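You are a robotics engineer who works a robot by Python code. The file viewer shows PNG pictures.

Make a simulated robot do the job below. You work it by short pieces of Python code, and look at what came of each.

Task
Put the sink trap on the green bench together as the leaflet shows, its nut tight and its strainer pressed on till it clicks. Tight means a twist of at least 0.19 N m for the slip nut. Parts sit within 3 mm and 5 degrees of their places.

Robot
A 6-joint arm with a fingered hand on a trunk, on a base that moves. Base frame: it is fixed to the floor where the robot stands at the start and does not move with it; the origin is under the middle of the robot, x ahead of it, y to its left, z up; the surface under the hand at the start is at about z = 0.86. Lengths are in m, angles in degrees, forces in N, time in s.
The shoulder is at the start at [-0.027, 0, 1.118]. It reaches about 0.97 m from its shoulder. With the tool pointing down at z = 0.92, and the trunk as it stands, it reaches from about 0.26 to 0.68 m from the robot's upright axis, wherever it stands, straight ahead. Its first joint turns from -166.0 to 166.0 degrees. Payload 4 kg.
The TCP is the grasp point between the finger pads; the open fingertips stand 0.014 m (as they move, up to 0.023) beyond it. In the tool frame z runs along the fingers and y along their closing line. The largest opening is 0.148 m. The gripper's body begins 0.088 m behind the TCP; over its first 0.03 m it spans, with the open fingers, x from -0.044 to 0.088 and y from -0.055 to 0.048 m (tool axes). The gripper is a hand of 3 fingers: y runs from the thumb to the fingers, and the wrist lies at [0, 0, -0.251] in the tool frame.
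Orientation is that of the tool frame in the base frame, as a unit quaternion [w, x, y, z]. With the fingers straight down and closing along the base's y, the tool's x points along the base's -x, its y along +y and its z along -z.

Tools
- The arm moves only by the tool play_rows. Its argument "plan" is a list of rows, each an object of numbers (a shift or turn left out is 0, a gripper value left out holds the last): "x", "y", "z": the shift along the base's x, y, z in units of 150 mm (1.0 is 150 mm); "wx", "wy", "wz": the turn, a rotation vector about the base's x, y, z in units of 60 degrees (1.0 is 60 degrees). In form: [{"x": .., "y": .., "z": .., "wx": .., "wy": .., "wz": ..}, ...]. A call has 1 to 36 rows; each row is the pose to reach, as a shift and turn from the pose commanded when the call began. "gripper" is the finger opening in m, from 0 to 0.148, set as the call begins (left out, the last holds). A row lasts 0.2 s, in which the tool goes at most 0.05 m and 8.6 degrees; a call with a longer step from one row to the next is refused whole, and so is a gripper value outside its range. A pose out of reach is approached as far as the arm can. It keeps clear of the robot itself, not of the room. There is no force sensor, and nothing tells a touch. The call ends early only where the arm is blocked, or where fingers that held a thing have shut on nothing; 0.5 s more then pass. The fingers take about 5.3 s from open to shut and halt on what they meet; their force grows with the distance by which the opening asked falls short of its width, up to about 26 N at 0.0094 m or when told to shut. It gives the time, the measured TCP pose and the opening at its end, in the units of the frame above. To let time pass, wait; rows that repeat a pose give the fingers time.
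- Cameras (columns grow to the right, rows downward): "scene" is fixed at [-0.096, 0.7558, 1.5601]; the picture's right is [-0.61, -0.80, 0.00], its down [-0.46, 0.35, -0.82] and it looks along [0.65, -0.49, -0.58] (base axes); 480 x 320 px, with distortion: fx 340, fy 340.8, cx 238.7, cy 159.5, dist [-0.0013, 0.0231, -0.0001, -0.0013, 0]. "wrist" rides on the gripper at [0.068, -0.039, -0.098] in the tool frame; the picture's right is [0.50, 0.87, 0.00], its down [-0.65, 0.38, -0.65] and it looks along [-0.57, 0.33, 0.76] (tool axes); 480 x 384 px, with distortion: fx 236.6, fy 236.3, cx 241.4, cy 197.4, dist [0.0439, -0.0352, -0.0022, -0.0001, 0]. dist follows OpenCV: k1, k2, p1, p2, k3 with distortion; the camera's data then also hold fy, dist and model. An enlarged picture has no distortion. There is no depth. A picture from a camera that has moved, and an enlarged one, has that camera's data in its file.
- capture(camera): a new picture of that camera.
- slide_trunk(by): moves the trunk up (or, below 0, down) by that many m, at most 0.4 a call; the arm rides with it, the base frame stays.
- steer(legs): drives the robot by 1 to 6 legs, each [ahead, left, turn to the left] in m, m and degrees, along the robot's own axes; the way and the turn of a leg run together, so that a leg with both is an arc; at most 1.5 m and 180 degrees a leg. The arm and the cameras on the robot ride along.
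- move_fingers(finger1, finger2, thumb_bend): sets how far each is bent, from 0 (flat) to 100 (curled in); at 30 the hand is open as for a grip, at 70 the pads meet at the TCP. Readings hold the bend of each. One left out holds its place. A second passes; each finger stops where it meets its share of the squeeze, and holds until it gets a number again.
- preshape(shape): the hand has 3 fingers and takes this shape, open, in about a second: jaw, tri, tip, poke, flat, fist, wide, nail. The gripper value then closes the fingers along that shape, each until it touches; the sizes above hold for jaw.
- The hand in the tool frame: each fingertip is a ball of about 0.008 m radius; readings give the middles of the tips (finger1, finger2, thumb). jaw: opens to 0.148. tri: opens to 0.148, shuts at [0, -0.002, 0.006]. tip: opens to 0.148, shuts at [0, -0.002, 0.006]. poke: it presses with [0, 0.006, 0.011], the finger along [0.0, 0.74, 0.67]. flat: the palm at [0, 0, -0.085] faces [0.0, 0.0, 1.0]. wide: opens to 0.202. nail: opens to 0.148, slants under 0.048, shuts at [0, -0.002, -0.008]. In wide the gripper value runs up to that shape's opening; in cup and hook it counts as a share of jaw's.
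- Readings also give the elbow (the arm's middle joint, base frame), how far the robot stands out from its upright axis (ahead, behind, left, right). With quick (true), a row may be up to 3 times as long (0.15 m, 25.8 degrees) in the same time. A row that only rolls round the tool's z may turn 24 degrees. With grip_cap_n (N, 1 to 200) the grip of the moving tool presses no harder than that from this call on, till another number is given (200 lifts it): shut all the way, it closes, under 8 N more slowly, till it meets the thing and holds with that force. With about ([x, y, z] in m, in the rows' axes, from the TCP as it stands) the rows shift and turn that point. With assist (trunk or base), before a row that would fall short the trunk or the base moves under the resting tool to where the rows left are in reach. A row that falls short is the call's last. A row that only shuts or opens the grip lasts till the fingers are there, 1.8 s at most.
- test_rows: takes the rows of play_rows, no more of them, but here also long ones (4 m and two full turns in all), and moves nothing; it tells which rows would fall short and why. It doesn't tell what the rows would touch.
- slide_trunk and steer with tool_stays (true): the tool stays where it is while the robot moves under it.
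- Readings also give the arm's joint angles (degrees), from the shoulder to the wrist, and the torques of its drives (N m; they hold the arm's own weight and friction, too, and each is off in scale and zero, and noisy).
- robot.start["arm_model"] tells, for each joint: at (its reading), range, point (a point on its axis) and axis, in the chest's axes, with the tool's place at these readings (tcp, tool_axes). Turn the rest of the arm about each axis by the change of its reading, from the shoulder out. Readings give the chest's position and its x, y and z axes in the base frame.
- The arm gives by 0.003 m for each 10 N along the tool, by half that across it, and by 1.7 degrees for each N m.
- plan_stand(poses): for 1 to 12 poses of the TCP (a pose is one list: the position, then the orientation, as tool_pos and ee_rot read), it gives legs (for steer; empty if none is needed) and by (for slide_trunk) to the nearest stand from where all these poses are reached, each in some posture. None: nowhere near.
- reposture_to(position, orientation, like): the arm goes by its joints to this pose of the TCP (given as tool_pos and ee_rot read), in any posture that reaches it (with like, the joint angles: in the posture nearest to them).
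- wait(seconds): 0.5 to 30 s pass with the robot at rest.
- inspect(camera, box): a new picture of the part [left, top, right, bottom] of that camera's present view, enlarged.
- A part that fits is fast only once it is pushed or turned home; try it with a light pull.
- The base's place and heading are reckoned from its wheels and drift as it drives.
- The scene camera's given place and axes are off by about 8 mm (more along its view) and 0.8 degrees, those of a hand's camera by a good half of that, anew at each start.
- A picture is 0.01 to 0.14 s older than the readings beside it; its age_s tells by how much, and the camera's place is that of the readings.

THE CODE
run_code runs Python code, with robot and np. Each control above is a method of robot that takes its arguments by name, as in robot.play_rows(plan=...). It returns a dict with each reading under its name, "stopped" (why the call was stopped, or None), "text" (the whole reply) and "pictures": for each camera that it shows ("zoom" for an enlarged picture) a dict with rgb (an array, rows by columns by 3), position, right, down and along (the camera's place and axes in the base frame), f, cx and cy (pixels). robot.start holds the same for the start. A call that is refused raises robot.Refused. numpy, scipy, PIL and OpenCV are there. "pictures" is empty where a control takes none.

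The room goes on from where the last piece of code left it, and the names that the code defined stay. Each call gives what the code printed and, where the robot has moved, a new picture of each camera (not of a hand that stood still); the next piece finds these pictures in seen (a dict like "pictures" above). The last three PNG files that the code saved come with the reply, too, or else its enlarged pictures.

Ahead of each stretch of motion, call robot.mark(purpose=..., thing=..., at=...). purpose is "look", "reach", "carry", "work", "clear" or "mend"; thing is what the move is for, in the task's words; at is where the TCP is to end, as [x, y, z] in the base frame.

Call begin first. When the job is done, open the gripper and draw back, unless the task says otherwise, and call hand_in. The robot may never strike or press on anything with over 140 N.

Request:
begin()

```text
The code runs in /workdir/runs/start0.
clock: 0.0
tool_pos: [0.4207, 0.13, 1.2285]
ee_rot: [0.001, 0.0, 1.0, 0.0]
grip_width: 0.1479
shape: jaw
bend: [30.0, 30.0, 30.0]
fingertips: [[0.0713, 0.0408, 0.0057], [-0.0706, 0.0408, 0.0056], [-0.0006, -0.0825, 0.0059]]
joint angles: [-18.5, 4.8, 0.0, 83.3, -2.5, 84.3, -71.5]
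joint torques: [-0.07, -11.87, -0.53, -7.6, -0.01, -0.04, 0.06]
elbow: [0.089, 0.0197, 1.4752]
trunk travel left (down, up): [-0.268, 0.049]
robot x, y, heading: [0.0007, 0.001, -0.1]
stands out: [0.503, 0.283, 0.35, 0.26]
chest position: [-0.0574, -0.0002, 1.1209]
chest axes: [[0.9902, 0.0, -0.1394], [0.0, 1.0, 0.0], [0.1394, 0.0, 0.9902]]
at 0 s; pictures: scene, wrist
```

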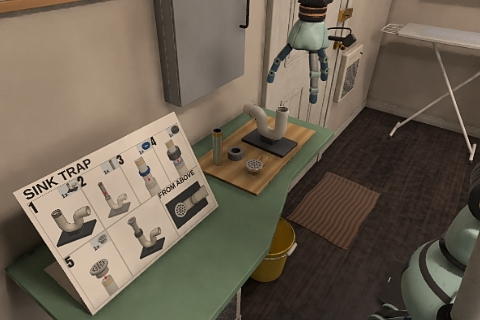

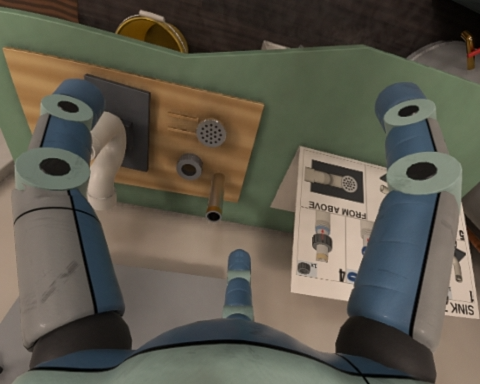

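```python
from PIL import Image
import cv2
print({k:v for k,v in robot.start.items() if k not in('pictures',)})
def insp(cam,box,name):
    r=robot.inspect(camera=cam,box=box)
    p=r['pictures']['zoom']
    Image.fromarray(p['rgb']).save(name+'.png')
    print(name,p['rgb'].shape,{k:v for k,v in p.items() if k!='rgb'})
    return p
a=insp('scene',[10,140,130,260],'a')
b=insp('scene',[100,105,220,225],'b')
c=insp('scene',[60,200,180,320],'c')
```

```text
{'stopped': None, 'text': 'clock: 0.0\ntool_pos: [0.4207, 0.13, 1.2285]\nee_rot: [0.001, 0.0, 1.0, 0.0]\ngrip_width: 0.1479\nshape: jaw\nbend: [30.0, 30.0, 30.0]\nfingertips: [[0.0713, 0.0408, 0.0057], [-0.0706, 0.0408, 0.0056], [-0.0006, -0.0825, 0.0059]]\njoint angles: [-18.5, 4.8, 0.0, 83.3, -2.5, 84.3, -71.5]\njoint torques: [-0.07, -11.87, -0.53, -7.6, -0.01, -0.04, 0.06]\nelbow: [0.089, 0.0197, 1.4752]\ntrunk travel left (down, up): [-0.268, 0.049]\nrobot x, y, heading: [0.0007, 0.001, -0.1]\nstands out: [0.503, 0.283, 0.35, 0.26]\nchest position: [-0.0574, -0.0002, 1.1209]\nchest axes: [[0.9902, 0.0, -0.1394], [0.0, 1.0, 0.0], [0.1394, 0.0, 0.9902]]', 'clock': 0.0, 'tool_pos': [0.4207, 0.13, 1.2285], 'ee_rot': [0.001, 0.0, 1.0, 0.0], 'grip_width': 0.1479, 'shape': 'jaw', 'bend': [30.0, 30.0, 30.0], 'fingertips': [[0.0713, 0.0408, 0.0057], [-0.0706, 0.0408, 0.0056], [-0.0006, -0.0825, 0.0059]], 'joint angles': [-18.5, 4.8, 0.0, 83.3, -2.5, 84.3, -71.5], 'joint torques': [-0.07, -11.87, -0.53, -7.6, -0.01, -0.04, 0.06], 'elbow': [0.089, 0.0197, 1.4752], 'trunk travel left (down, up)': [-0.268, 0.049], 'robot x, y, heading': [0.0007, 0.001, -0.1], 'stands out': [0.503, 0.283, 0.35, 0.26], 'chest position': [-0.0574, -0.0002, 1.1209], 'chest axes': [[0.9902, 0.0, -0.1394], [0.0, 1.0, 0.0], [0.1394, 0.0, 0.9902]], 'arm_model':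 {'at': [-18.46, 4.79, 0.0, 83.25, -2.55, 84.31, -71.45], 'range': [[-164.0, 164.0], [-84.0, 118.0], [0.0, 0.0], [2.0, 147.0], [-164.0, 164.0], [-115.0, 115.0], [-172.0, 172.0]], 'point': [[0.03, 0.0, -0.1675], [0.03, 0.0, 0.0], [0.0389, 0.003, 0.1119], [0.0956, 0.0219, 0.3699], [0.1992, 0.0565, 0.4117], [0.422, 0.1308, 0.4197], [0.4318, 0.1309, 0.3504]], 'axis': [[0.0, 0.0, -1.0], [-0.3166, 0.9486, 0.0], [0.0, 0.0, 0.0], [-0.3166, 0.9486, 0.0], [0.948, 0.3164, 0.0341], [-0.3148, 0.9481, -0.0445], [0.1401, 0.0001, -0.9901]], 'slides': [False, False, False, False, False, False, False], 'tcp': [0.4571, 0.1309, 0.1715], 'tool_axes': [[-0.9901, 0.0001, -0.1401], [0.0001, 1.0, 0.0001], [0.1401, 0.0001, -0.9901]]}}
a (320, 480, 3) {'position': array([-0.096 ,  0.7558,  1.5601]), 'right': array([-0.6057, -0.7957,  0.    ]), 'down': array([-0.4589,  0.3493, -0.8169]), 'along': array([ 0.65  , -0.4948, -0.5767]), 'f': 910.2, 'cx': 649.9, 'cy': 51.9, 'age_s': 0.044}
b (320, 480, 3) {'position': array([-0.096 ,  0.7558,  1.5601]), 'right': array([-0.6057, -0.7957,  0.    ]), 'down': array([-0.4589,  0.3493, -0.8169]), 'along': array([ 0.65  , -0.4948, -0.5767]), 'f': 909.0, 'cx': 449.9, 'cy': 145.3, 'age_s': 0.044}
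c (320, 480, 3) {'position': array([-0.096 ,  0.7558,  1.5601]), 'right': array([-0.6057, -0.7957,  0.    ]), 'down': array([-0.4589,  0.3493, -0.8169]), 'along': array([ 0.65  , -0.4948, -0.5767]), 'f': 909.5, 'cx': 556.3, 'cy': -107.9, 'age_s': 0.044}
at 0 s; pictures: a.png, b.png, c.png
```

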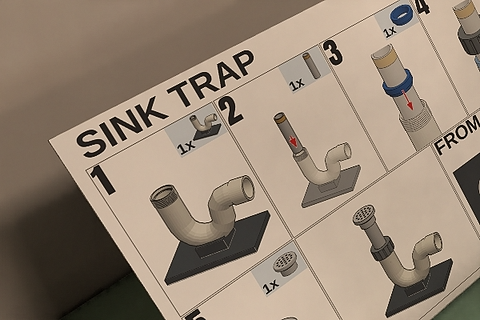

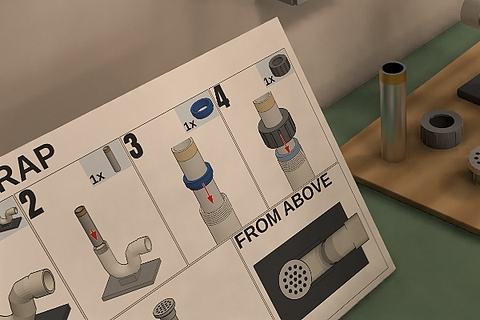

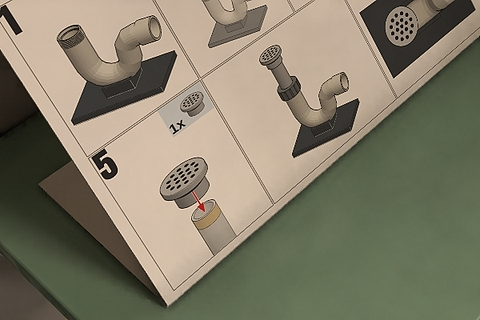

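```python
def insp(cam,box,name,scale=2):
    r=robot.inspect(camera=cam,box=box)
    p=r['pictures']['zoom']
    im=Image.fromarray(p['rgb'])
    im.resize((im.width*scale,im.height*scale),Image.BICUBIC).save(name+'.png')
    print(name,p['rgb'].shape,{k:v for k,v in p.items() if k!='rgb'})
    return p
a=insp('scene',[190,90,340,200],'a')
b=insp('wrist',[60,60,260,230],'b')
c=insp('wrist',[150,105,250,225],'c')
```

```text
a (320, 480, 3) {'position': array([-0.096 ,  0.7558,  1.5601]), 'right': array([-0.6057, -0.7957,  0.    ]), 'down': array([-0.4589,  0.3493, -0.8169]), 'along': array([ 0.65  , -0.4948, -0.5767]), 'f': 990.6, 'cx': 163.0, 'cy': 202.0, 'age_s': 0.044}
b (384, 480, 3) {'position': array([0.3532, 0.0918, 1.3251]), 'right': array([-5.002e-01,  8.659e-01,  2.000e-04]), 'down': array([0.6549, 0.3781, 0.6543]), 'along': array([ 0.5665,  0.3275, -0.7562]), 'f': 540.1, 'cx': 423.1, 'cy': 309.3, 'age_s': 0.045}
c (384, 480, 3) {'position': array([0.3532, 0.0918, 1.3251]), 'right': array([-5.002e-01,  8.659e-01,  2.000e-04]), 'down': array([0.6549, 0.3781, 0.6543]), 'along': array([ 0.5665,  0.3275, -0.7562]), 'f': 760.8, 'cx': 372.2, 'cy': 294.9, 'age_s': 0.045}
at 0 s; pictures: a.png, b.png, c.png
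```

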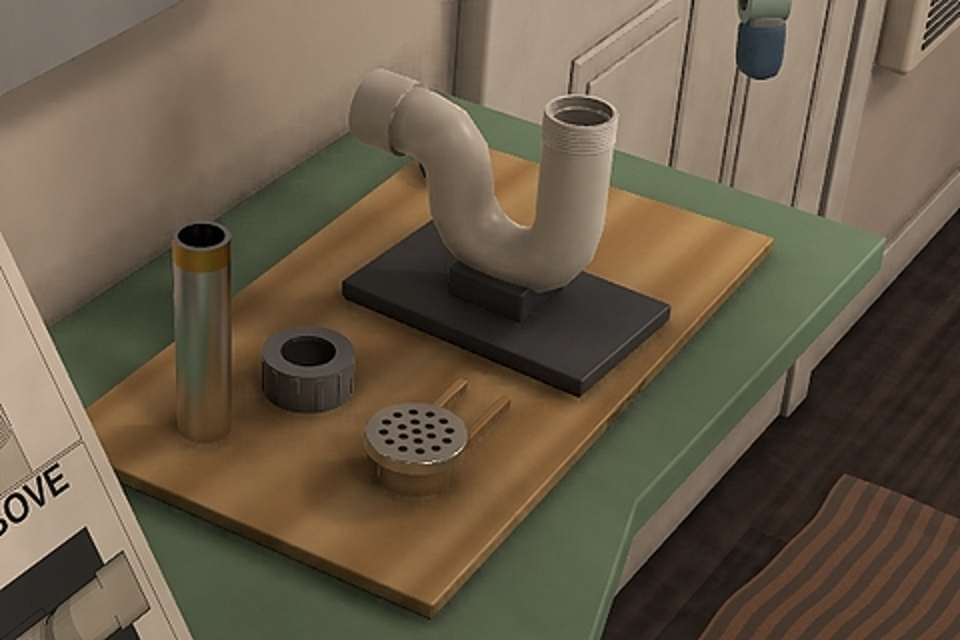

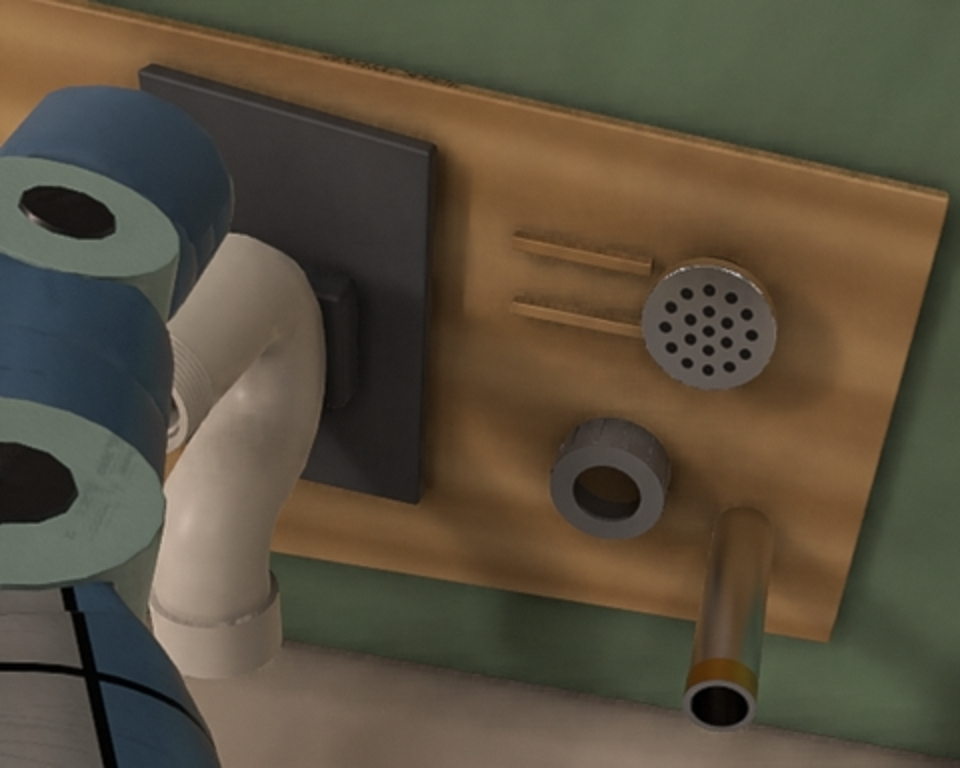

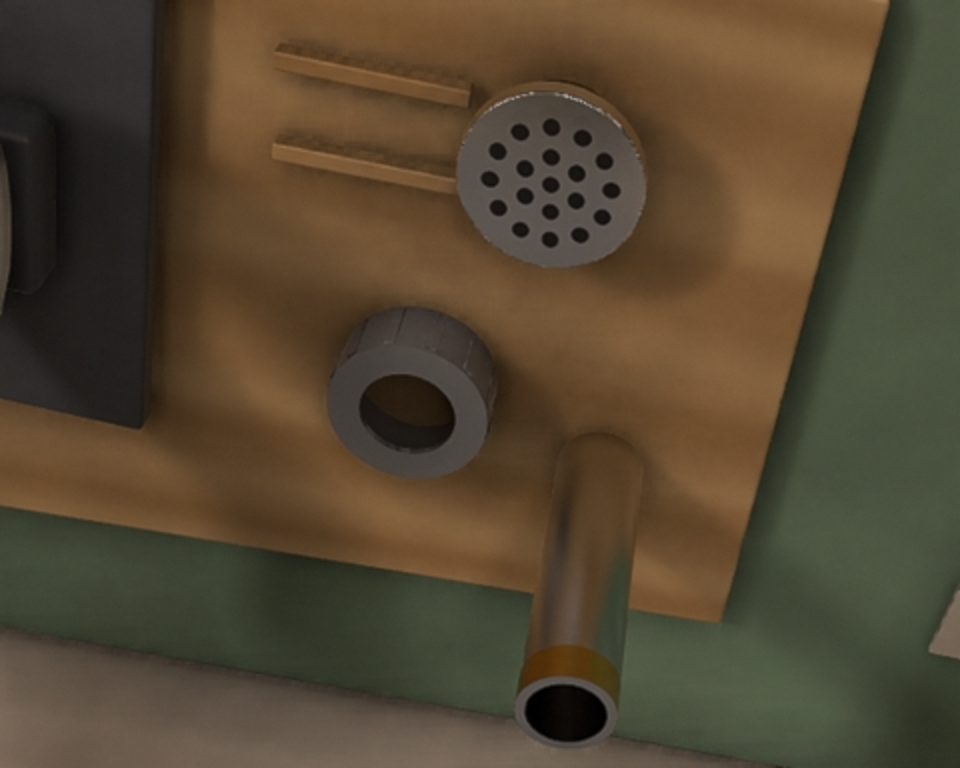

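```python
d=insp('scene',[230,95,300,145],'a')
e=insp('wrist',[0,100,130,230],'b')
f=insp('wrist',[280,140,400,300],'c')
```

```text
a (320, 480, 3) {'position': array([-0.096 ,  0.7558,  1.5601]), 'right': array([-0.6057, -0.7957,  0.    ]), 'down': array([-0.4589,  0.3493, -0.8169]), 'along': array([ 0.65  , -0.4948, -0.5767]), 'f': 2182.3, 'cx': 70.8, 'cy': 412.9, 'age_s': 0.044}
b (384, 480, 3) {'position': array([0.3532, 0.0918, 1.3251]), 'right': array([-5.002e-01,  8.659e-01,  2.000e-04]), 'down': array([0.6549, 0.3781, 0.6543]), 'along': array([ 0.5665,  0.3275, -0.7562]), 'f': 701.8, 'cx': 759.3, 'cy': 286.1, 'age_s': 0.045}
c (384, 480, 3) {'position': array([0.3532, 0.0918, 1.3251]), 'right': array([-5.002e-01,  8.659e-01,  2.000e-04]), 'down': array([0.6549, 0.3781, 0.6543]), 'along': array([ 0.5665,  0.3275, -0.7562]), 'f': 570.1, 'cx': 4.7, 'cy': 137.6, 'age_s': 0.045}
at 0 s; pictures: a.png, b.png, c.png
```

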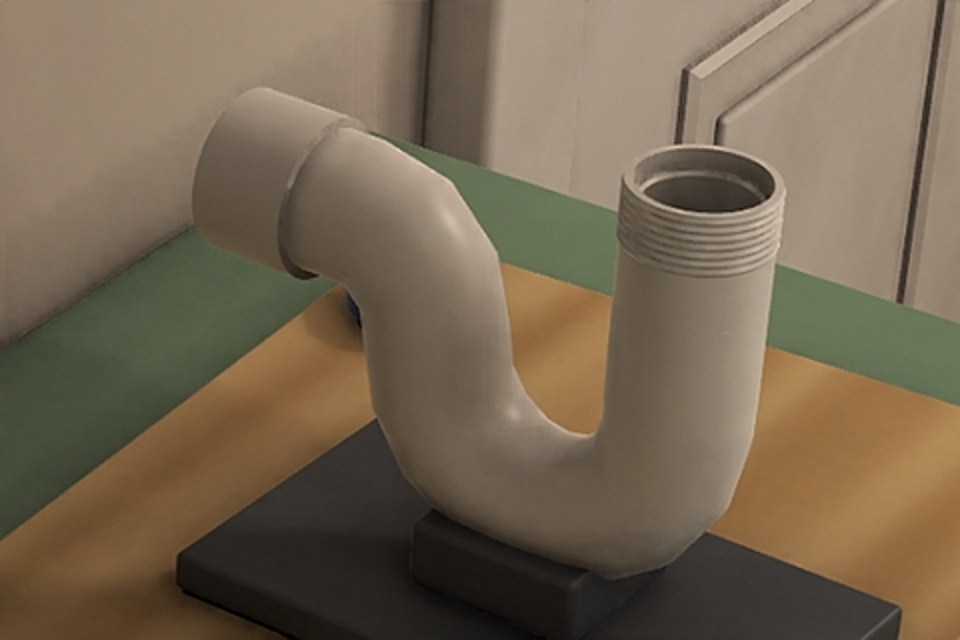

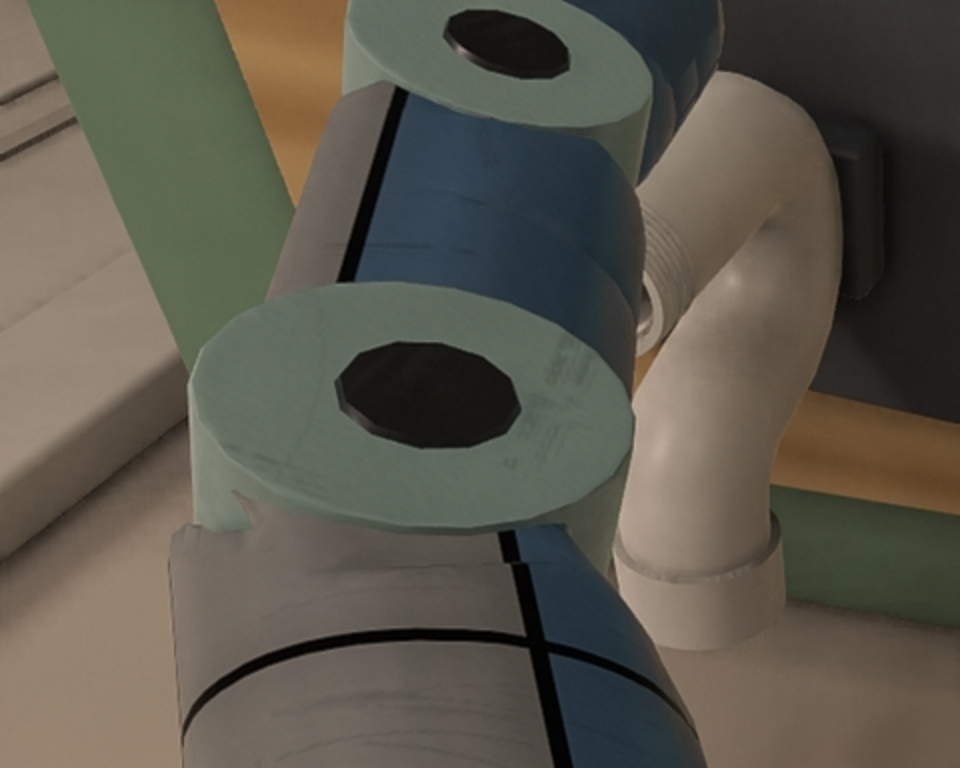

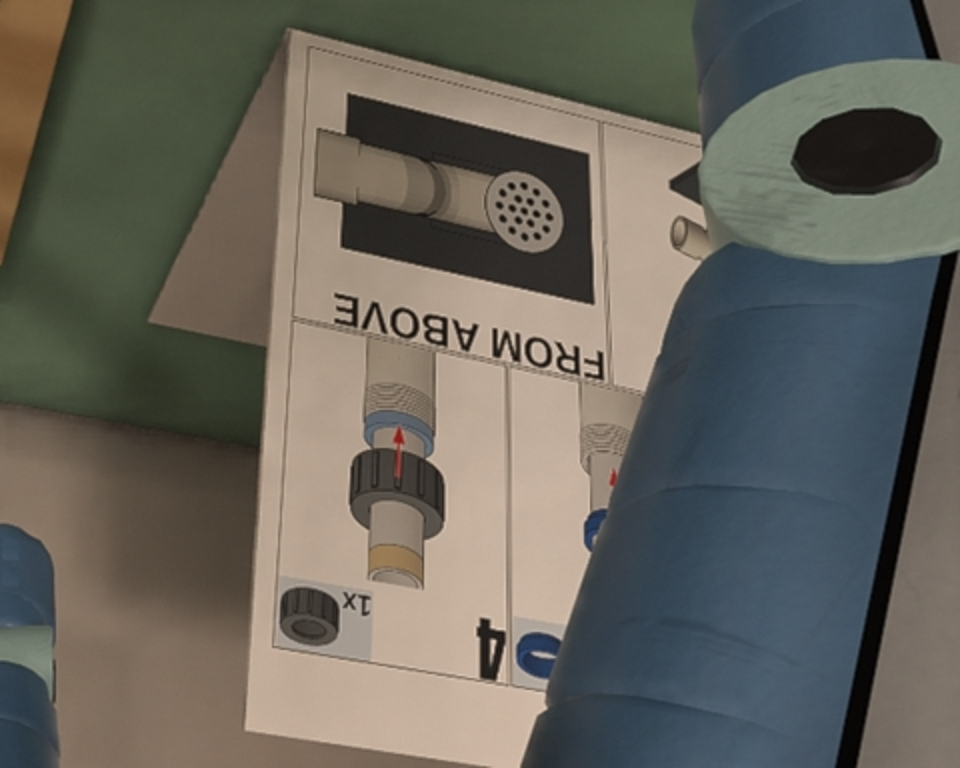

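```python
l2=insp('scene',[80,165,140,220],'a')
l3=insp('scene',[120,135,175,200],'b')
l4=insp('scene',[150,120,200,180],'c')
```

```text
a (320, 480, 3) {'position': array([-0.096 ,  0.7558,  1.5601]), 'right': array([-0.6057, -0.7957,  0.    ]), 'down': array([-0.4589,  0.3493, -0.8169]), 'along': array([ 0.65  , -0.4948, -0.5767]), 'f': 1985.7, 'cx': 990.1, 'cy': -32.3, 'age_s': 0.044}
b (320, 480, 3) {'position': array([-0.096 ,  0.7558,  1.5601]), 'right': array([-0.6057, -0.7957,  0.    ]), 'down': array([-0.4589,  0.3493, -0.8169]), 'along': array([ 0.65  , -0.4948, -0.5767]), 'f': 1678.3, 'cx': 689.3, 'cy': 120.5, 'age_s': 0.044}
c (320, 480, 3) {'position': array([-0.096 ,  0.7558,  1.5601]), 'right': array([-0.6057, -0.7957,  0.    ]), 'down': array([-0.4589,  0.3493, -0.8169]), 'along': array([ 0.65  , -0.4948, -0.5767]), 'f': 1816.6, 'cx': 580.0, 'cy': 210.5, 'age_s': 0.044}
at 0 s; pictures: a.png, b.png, c.png
```

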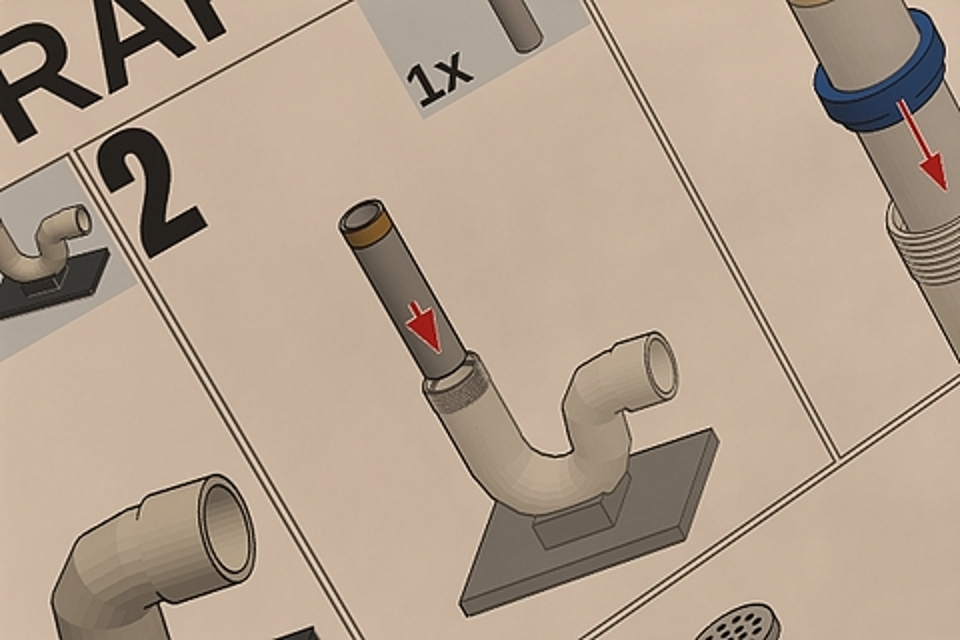

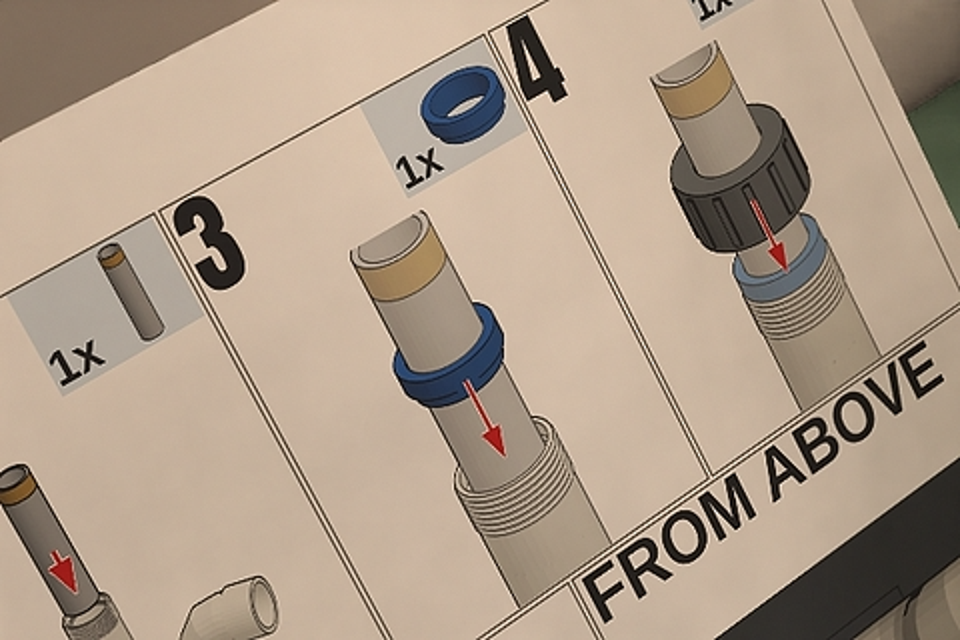

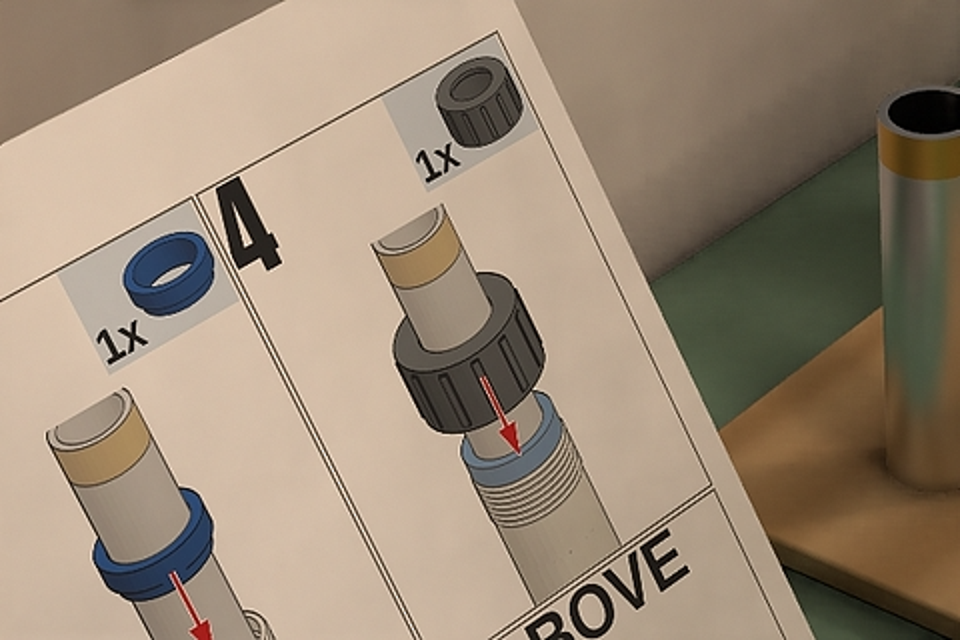

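```python
np.set_printoptions(precision=4,suppress=True,linewidth=150)
PIC={}
def insp(cam,box,name,scale=2,key=None):
    r=robot.inspect(camera=cam,box=box)
    p=r['pictures']['zoom']
    p['scale']=scale;p['cam']=cam
    p['tool_pos']=r.get('tool_pos');p['ee_rot']=r.get('ee_rot')
    im=Image.fromarray(p['rgb'])
    im.resize((im.width*scale,im.height*scale),Image.BICUBIC).save(name+'.png')
    PIC[key or name]=p
    return p
p=insp('scene',[200,120,275,180],'s0a')
p=insp('scene',[262,98,302,126],'s0b')
p=insp('scene',[200,122,236,168],'s0c')
print(p.keys(),p['tool_pos'])
PIC['s0']=a;PIC['w0b']=b;PIC['w0c']=c;PIC['s0d']=d
for k in ['s0','w0b','w0c','s0d']: PIC[k]['scale']=2
print({k:v for k,v in robot.start['pictures']['wrist'].items() if k!='rgb'})
```

```text
dict_keys(['position', 'right', 'down', 'along', 'f', 'cx', 'cy', 'age_s', 'rgb', 'scale', 'cam', 'tool_pos', 'ee_rot']) None
{'position': array([0.3532, 0.0918, 1.3251]), 'right': array([-0.5002,  0.8659,  0.0002]), 'down': array([0.6549, 0.3781, 0.6543]), 'along': array([ 0.5665,  0.3275, -0.7562]), 'f': 236.6, 'cx': 241.4, 'cy': 197.4, 'fy': 236.3, 'dist': array([ 0.0439, -0.0352, -0.0022, -0.0001,  0.    ]), 'model': 'radial', 'age_s': 0.045}
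at 0 s; pictures: s0a.png, s0b.png, s0c.png
```

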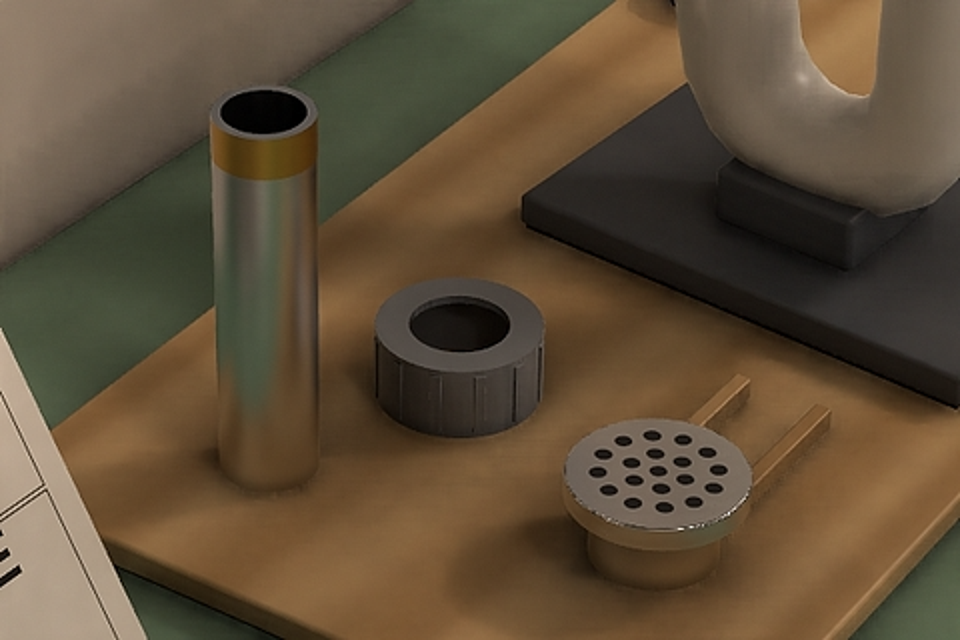

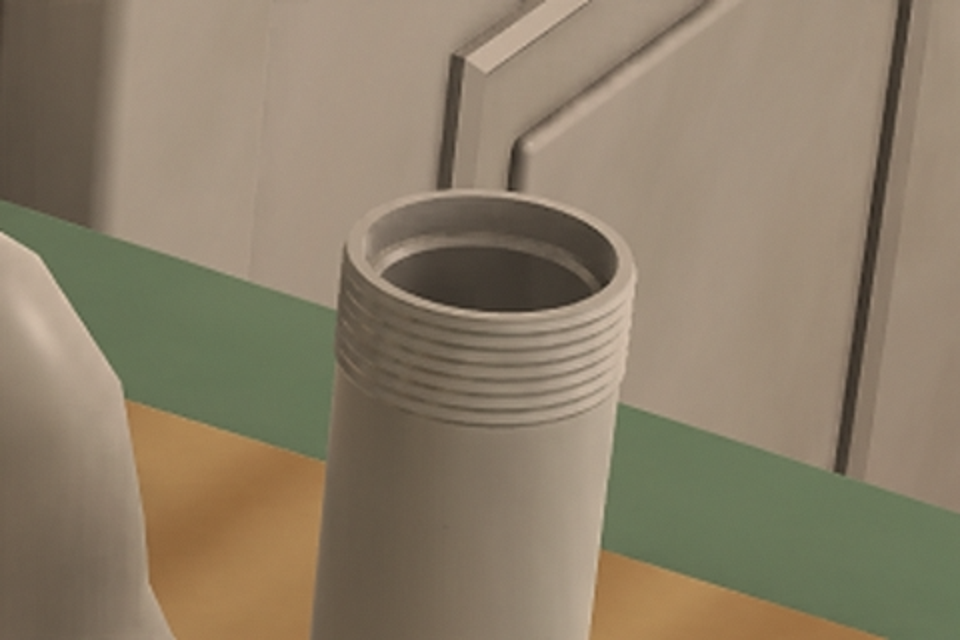

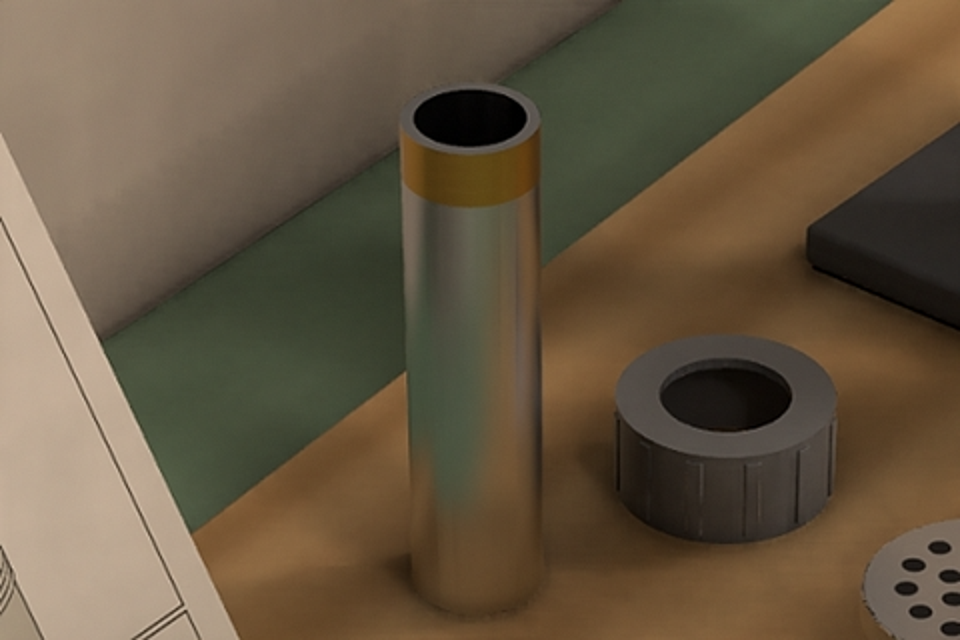

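```python
from scipy.spatial.transform import Rotation as Rot
from scipy.optimize import least_squares
def ray(p,u,v):
    if isinstance(p,str): p=PIC[p]
    s=p.get('scale',1)
    u=(u+0.5)/s-0.5; v=(v+0.5)/s-0.5
    d=p['along']+p['right']*(u-p['cx'])/p['f']+p['down']*(v-p['cy'])/p['f']
    return np.array(p['position']),d/np.linalg.norm(d)
def tri(*rs):
    A=np.zeros((3,3));B=np.zeros(3)
    for o,d in rs:
        M=np.eye(3)-np.outer(d,d);A+=M;B+=M@o
    X=np.linalg.solve(A,B)
    return X,[round(np.linalg.norm(np.cross(X-o,d))*1000,1) for o,d in rs]
def onz(r,z):
    o,d=r;return o+d*(z-o[2])/d[2]
def proj(p,X):
    if isinstance(p,str): p=PIC[p]
    s=p.get('scale',1)
    D=np.asarray(X)-p['position'];z=D@p['along']
    return (np.stack([p['f']*(D@p['right'])/z+p['cx'],p['f']*(D@p['down'])/z+p['cy']],-1)+0.5)*s-0.5
print('pipe top',tri(ray('s0a',264.5,111),ray('w0c',566,712)))
print('nut top',tri(ray('s0a',460,324),ray('w0c',407,413)))
print('strainer top',tri(ray('s0a',658,471),ray('w0c',551,185)))
print('board corner near',tri(ray('s0',432,607),ray('w0b',948,197)))
print('plate corner',tri(ray('s0',581,382),ray('w0b',436,151)))
print('plate corner2',tri(ray('s0',342,283),ray('w0b',420,504)))
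print('rail end1',tri(ray('s0a',823,407),ray('w0c',275,60)))
print('rail end2',tri(ray('s0a',742,377),ray('w0c',273,152)))
for n,k,u1,u2,v,X in [('pipe','s0a',211,318,111,None),('nut','s0a',375,545,324,None),('str','s0a',564,752,474,None)]:
    pass
```

```text
pipe top (array([0.7028, 0.2237, 0.9844]), [np.float64(16.1), np.float64(16.1)])
nut top (array([0.6971, 0.1485, 0.8789]), [np.float64(18.8), np.float64(18.8)])
strainer top (array([0.5844, 0.155 , 0.8897]), [np.float64(17.9), np.float64(17.9)])
board corner near (array([0.4894, 0.2211, 0.8613]), [np.float64(17.1), np.float64(17.1)])
plate corner (array([0.5752, 0.03  , 0.8787]), [np.float64(20.1), np.float64(20.1)])
plate corner2 (array([0.7679, 0.0672, 0.8611]), [np.float64(20.2), np.float64(20.2)])
rail end1 (array([0.6015, 0.0672, 0.8677]), [np.float64(19.6), np.float64(19.6)])
rail end2 (array([0.6331, 0.0757, 0.8647]), [np.float64(19.6), np.float64(19.6)])
at 0 s; pictures: none, as the robot has not moved
```

```python
def Rq(q): return Rot.from_quat([q[1],q[2],q[3],q[0]]).as_matrix()
S=robot.start
R0=Rq(S['ee_rot']);P0=np.array(S['tool_pos'])
tips=np.array(S['fingertips'])@R0.T+P0
print(tips)
from PIL import ImageDraw
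def overlay(k,pts,name=None,r=3,col='red'):
    p=PIC[k];s=p['scale'];im=Image.fromarray(p['rgb']);im=im.resize((im.width*s,im.height*s),Image.BICUBIC)
    d=ImageDraw.Draw(im)
    for X in pts:
        u,v=proj(p,X); d.ellipse([u-r,v-r,u+r,v+r],outline=col)
    im.save((name or k)+'.png')
insp('scene',[255,30,345,110],'s0f');overlay('s0f',tips)
insp('wrist',[200,235,280,300],'w0t');overlay('w0t',tips)
insp('wrist',[0,0,480,384],'w0all');overlay('w0all',tips)
print(proj('s0f',tips),proj('w0t',tips),proj('w0all',tips))
```

```text
[[0.3494 0.1708 1.2227]
 [0.4913 0.1708 1.223 ]
 [0.4213 0.0475 1.2226]]
[[677.7216 567.1935]
 [333.6366 410.9377]
 [762.168  389.3688]] [[ 2447.4606 -1546.7592]
 [  485.8939   383.0478]
 [-1506.4748 -1530.5839]] [[799.5665 214.5464]
 [481.9503 527.0201]
 [159.3466 217.1655]]
at 0 s; pictures: s0f.png, w0t.png, w0all.png
```

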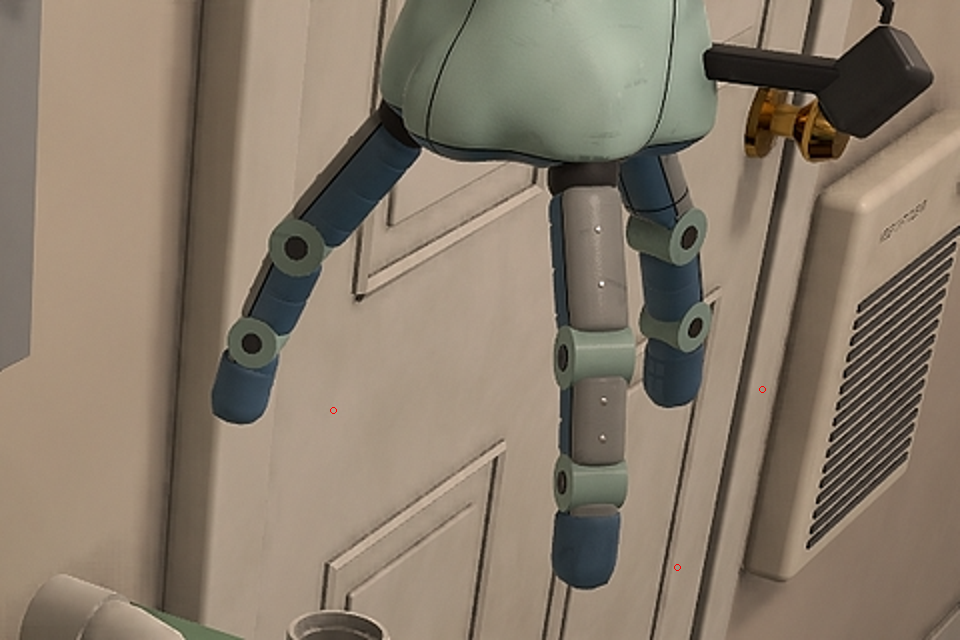

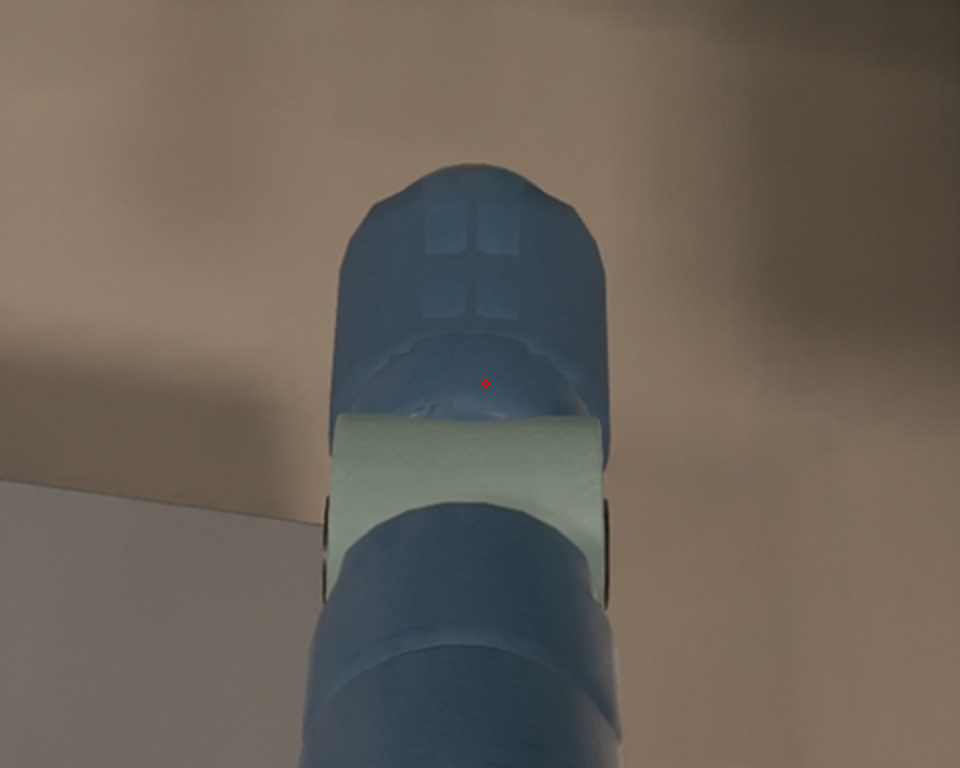

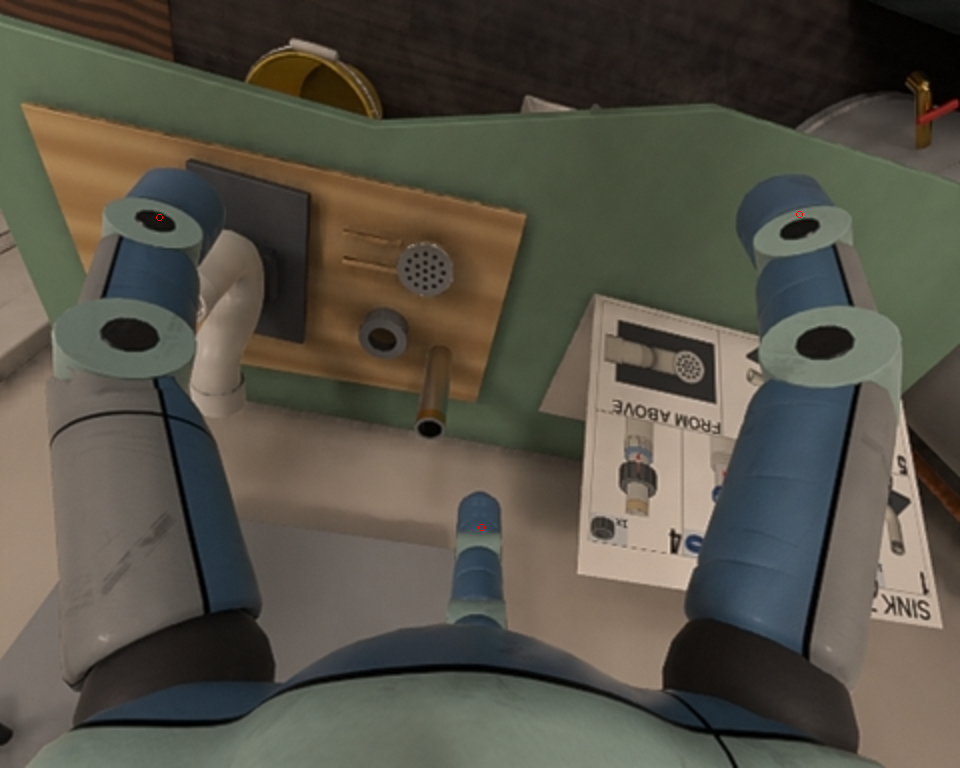

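```python
insp('scene',[140,0,290,120],'s0cab')
insp('scene',[0,0,480,320],'s0all')
insp('wrist',[0,20,130,120],'w0d')
```

```text
at 0 s; pictures: s0cab.png, s0all.png, w0d.png
```

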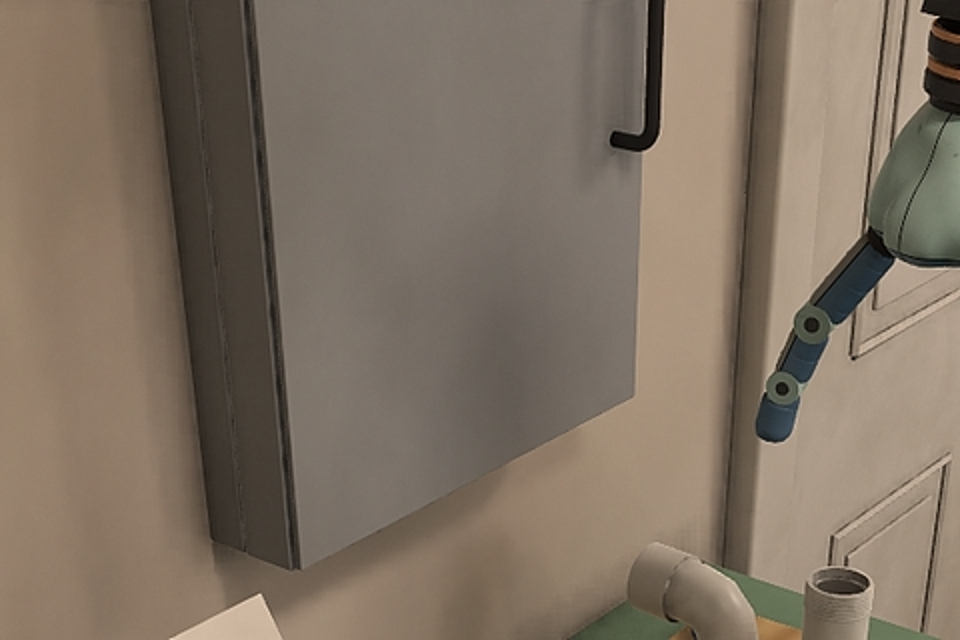

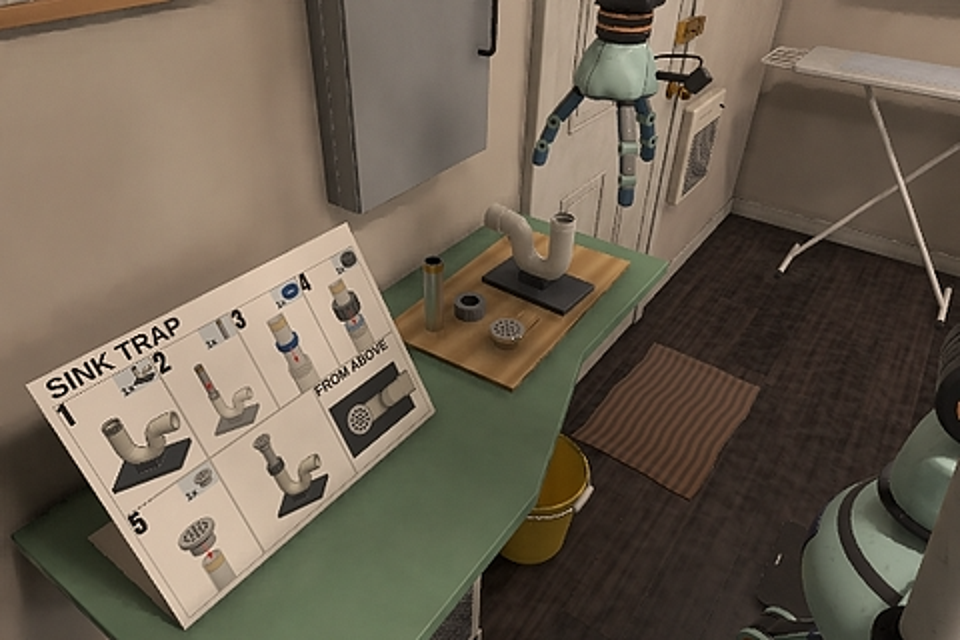

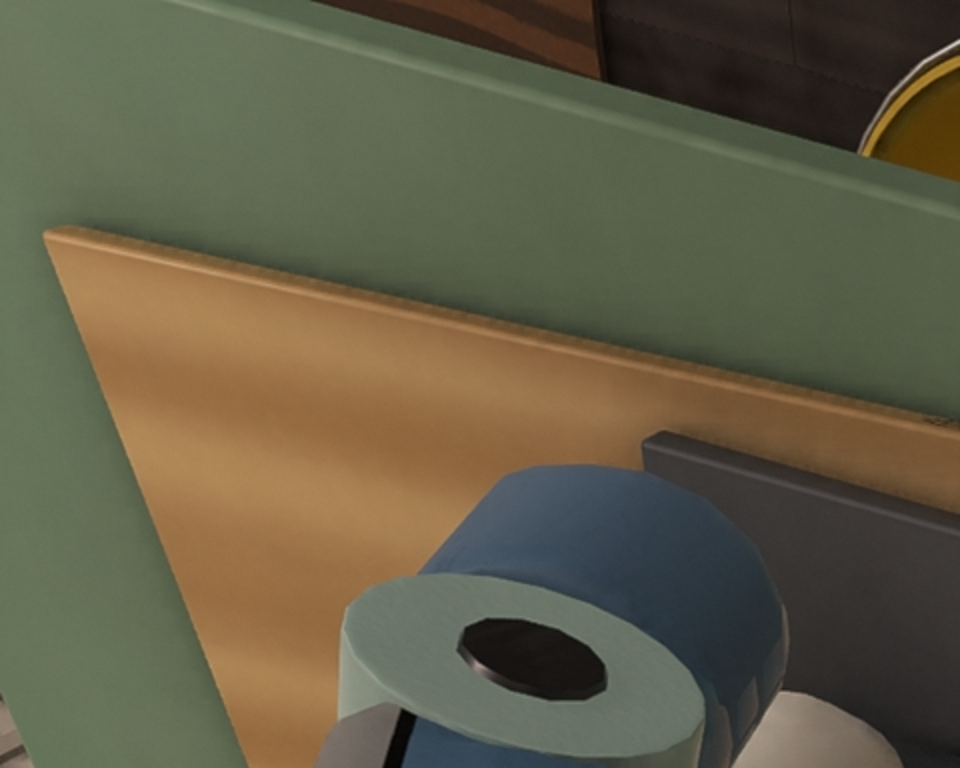

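```python
PIC['s0']['cam']='scene';PIC['s0d']['cam']='scene';PIC['w0b']['cam']='wrist';PIC['w0c']['cam']='wrist'
CAL={'scene':np.zeros(6),'wrist':np.zeros(6)}
def campose(p,cal=None):
    cal=cal or CAL
    c=cal[p['cam']]
    M=np.stack([p['right'],p['down'],p['along']],1)
    U,_,Vt=np.linalg.svd(M);M=U@Vt
    o=np.array(p['position'])+M@c[:3]
    if 'off' in p: o=o+p['off']
    return o, M@Rot.from_rotvec(c[3:]).as_matrix()
def ray(p,u,v,cal=None):
    if isinstance(p,str): p=PIC[p]
    s=p.get('scale',1);o,M=campose(p,cal)
    u=(u+0.5)/s-0.5; v=(v+0.5)/s-0.5
    d=M@np.array([(u-p['cx'])/p['f'],(v-p['cy'])/p['f'],1])
    return o,d/np.linalg.norm(d)
def proj(p,X,cal=None):
    if isinstance(p,str): p=PIC[p]
    s=p.get('scale',1);o,M=campose(p,cal)
    D=(np.asarray(X)-o)@M
    return (np.stack([p['f']*D[...,0]/D[...,2]+p['cx'],p['f']*D[...,1]/D[...,2]+p['cy']],-1)+0.5)*s-0.5
OBS=[('pipe','s0a',264.5,111),('pipe','w0c',566,712),('nut','s0a',460,324),('nut','w0c',407,413),
('str','s0a',658,471),('str','w0c',551,185),('b1','s0',432,607),('b1','w0b',948,197),('b2','s0',773,239),('b2','w0d',44,235),
('p1','s0',581,382),('p1','w0b',434,151),('p2','s0',342,283),('p2','w0b',419,504),('p3','s0',670,307),('p3','w0d',642,443),
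('r1','s0a',823,407),('r1','w0c',275,60),('r2','s0a',742,377),('r2','w0c',273,152),
('L1','s0all',346,223),('L1','w0all',578,573),('L2','s0all',436,412),('L2','w0all',595,294),('L3','s0all',26,385),('L3','w0all',943,628)]
KNOWN=[(tips[0],'s0f',584,561,4),(tips[1],'s0f',238,399,4),(tips[2],'s0f',671,383,4)]
SAMEZ=[('b1','b2'),('p1','p2'),('p1','p3'),('r1','r2'),('L1','L3')]
PT={}
def BA(verbose=True):
    names=sorted({o[0] for o in OBS})
    names=[n for n in names if sum(o[0]==n for o in OBS)>=2]
    X0=[tri(*[ray(o[1],o[2],o[3]) for o in OBS if o[0]==n])[0] for n in names]
    ob=[o for o in OBS if o[0] in names]
    def unpack(x): return {'scene':x[:6],'wrist':x[6:12]},dict(zip(names,x[12:].reshape(-1,3)))
    def res(x):
        cal,P=unpack(x);r=[]
        for o in ob: r+=list((proj(o[1],P[o[0]],cal)-o[2:4])/(o[4] if len(o)>4 else 1.5))
        for X,k,u,v,s in KNOWN: r+=list((proj(k,X,cal)-[u,v])/s)
        for a_,b_ in SAMEZ:
            if a_ in P and b_ in P: r.append((P[a_][2]-P[b_][2])/0.0005)
        r+=list(x[:6]/[.008,.008,.012,.014,.014,.014])+list(x[6:12]/[.004,.004,.006,.008,.008,.008])
        r+=extra(cal,P)
        return np.array(r)
    sol=least_squares(res,np.r_[CAL['scene'],CAL['wrist'],np.ravel(X0)],x_scale=0.001)
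    cal,P=unpack(sol.x);CAL.update(cal);PT.update(P)
    C=np.linalg.inv(sol.jac.T@sol.jac);sd=np.sqrt(np.diag(C))
    if verbose:
        print('cost',sol.cost,len(sol.fun)-len(sol.x))
        for i,k in enumerate(cal): print(k,cal[k][:3]*1000,np.degrees(cal[k][3:]),'sd',sd[6*i:6*i+3]*1000,np.degrees(sd[6*i+3:6*i+6]))
        for i,n in enumerate(names): print(n,P[n],(sd[12+3*i:15+3*i]*1000).round(1),[tuple((proj(o[1],P[n])-o[2:4]).round(0).tolist()) for o in ob if o[0]==n])
        print([(proj(k,X)-[u,v]).round(1) for X,k,u,v,s in KNOWN])
def extra(cal,P): return []
BA()
```

```text
cost 7.147959865206844 24
scene [ 6.1973 -1.5462 10.3091] [-0.2165  1.6441 -0.0891] sd [4.6465 3.4007 7.3782] [0.2385 0.2979 0.2996]
wrist [-1.1943  3.5215 -6.3735] [-0.2186 -0.2939 -0.5203] sd [3.9283 2.5592 2.2735] [0.333  0.2723 0.2735]
L1 [0.6542 0.3635 1.1265] [5.2 3.4 3.6] [(0.0, -0.0), (0.0, 1.0)]
L2 [0.5117 0.3245 0.8658] [4.5 3.5 5.8] [(-0.0, -0.0), (0.0, -0.0)]
L3 [0.5458 0.7671 1.1266] [5.7 5.8 3.6] [(-0.0, 0.0), (-0.0, -0.0)]
b1 [0.4758 0.2062 0.872 ] [3.8 3.3 5.1] [(0.0, -0.0), (0.0, 0.0)]
b2 [ 0.6195 -0.2262  0.872 ] [5.1 6.9 5.1] [(-0.0, 0.0), (-0.0, 0.0)]
nut [0.67   0.1359 0.8998] [5.1 3.8 5. ] [(0.0, 0.0), (-0.0, 0.0)]
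p1 [0.5607 0.0157 0.8867] [4.2 4.5 5.1] [(0.0, 2.0), (-1.0, 1.0)]
p2 [0.7339 0.0582 0.8866] [5.9 4.5 5.1] [(0.0, -0.0), (0.0, 0.0)]
p3 [ 0.5886 -0.0901  0.8866] [4.5 5.4 5.1] [(0.0, -1.0), (0.0, -0.0)]
pipe [0.6728 0.209  1.0039] [4.9 3.4 4. ] [(0.0, 0.0), (-0.0, 1.0)]
r1 [0.5832 0.0548 0.8811] [4.4 4.2 5. ] [(-0.0, 0.0), (-0.0, -0.0)]
r2 [0.612  0.064  0.8811] [4.6 4.2 5. ] [(0.0, -0.0), (0.0, -0.0)]
str [0.5658 0.1415 0.9043] [4.2 3.6 4.7] [(-1.0, -1.0), (0.0, -1.0)]
[array([-0.5, -1.1]), array([2.1, 0.9]), array([-1.2, -1.2])]
at 0 s; pictures: none, as the robot has not moved
```

```python
def wid(k,u1,u2,v,z): return np.linalg.norm(onz(ray(k,u1,v),z)-onz(ray(k,u2,v),z))*1000
print('pipe OD',wid('s0c',400,541,118,PT['pipe'][2]),'ID',wid('s0c',413,527,118,PT['pipe'][2]))
print('nut OD',wid('s0c',615,838,395,PT['nut'][2]),'ID',wid('s0c',660,792,395,PT['nut'][2]))
print('str OD',wid('s0a',564,752,472,PT['str'][2]),'skirt',wid('s0a',587,720,548,0.872))
# trap mouth: lies in the mid plane of plate
mid=(PT['p1']+PT['p3'])/2; ax=PT['p2']-PT['p1'];print(np.linalg.norm(ax),np.linalg.norm(PT['p3']-PT['p1']));ax/=np.linalg.norm(ax);n=np.cross(ax,[0,0,1])
o,d=ray('s0b',490,255);X=o+d*((mid-o)@n)/(d@n);print('mouth',X,np.degrees(np.arctan2(ax[1],ax[0])));mouth=X
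print('mouth OD',wid('s0b',343,637,255,X[2]),'ID',wid('s0b',362,618,255,X[2]))
o,d=ray('s0d',232,170);print('outlet',o+d*((mid-o)@n)/(d@n))
print('washer edge',onz(ray('s0d',347,298),0.88))
print('board far corners',onz(ray('s0d',490,258),0.872),onz(ray('w0c',722,622),0.872))
print('wall base',onz(ray('s0d',0,345),0.86),onz(ray('s0d',195,225),0.86),onz(ray('w0b',960,760),0.86),onz(ray('w0b',290,645),0.86))
# cabinet bottom front edge: plane from wrist, rays from scene
o1,d1=ray('w0all',240,521);_,d2=ray('w0all',578,553);nn=np.cross(d1,d2)
for uv in [(298,570),(634,397)]:
    o,d=ray('s0cab',*uv);print('cab',o+d*((o1-o)@nn)/(d@nn))
print('pipe base',proj('s0c',[*PT['pipe'][:2],0.872]))
```

```text
pipe OD 32.02061918145543 ID 25.88881802529495
nut OD 55.276576112565046 ID 32.71953397343074
str OD 57.19935192811616 skirt 41.27788231169035
0.1783332339000971 0.10934195225587756
mouth [ 0.6213 -0.0258  1.0284] 13.801345421961837
mouth OD 43.7641483489407 ID 38.10755273110134
outlet [0.7706 0.0109 0.9821]
washer edge [ 0.8324 -0.0921  0.88  ]
board far corners [ 0.8359 -0.1582  0.872 ] [0.7211 0.2887 0.872 ]
wall base [ 0.9032 -0.0055  0.86  ] [ 0.9301 -0.1091  0.86  ] [0.7784 0.4185 0.86  ] [0.8978 0.0181 0.86  ]
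cab [0.8333 0.2438 1.0318]
cab [0.7782 0.0178 1.1109]
pipe base [481.2621 584.9626]
at 0 s; pictures: none, as the robot has not moved
```

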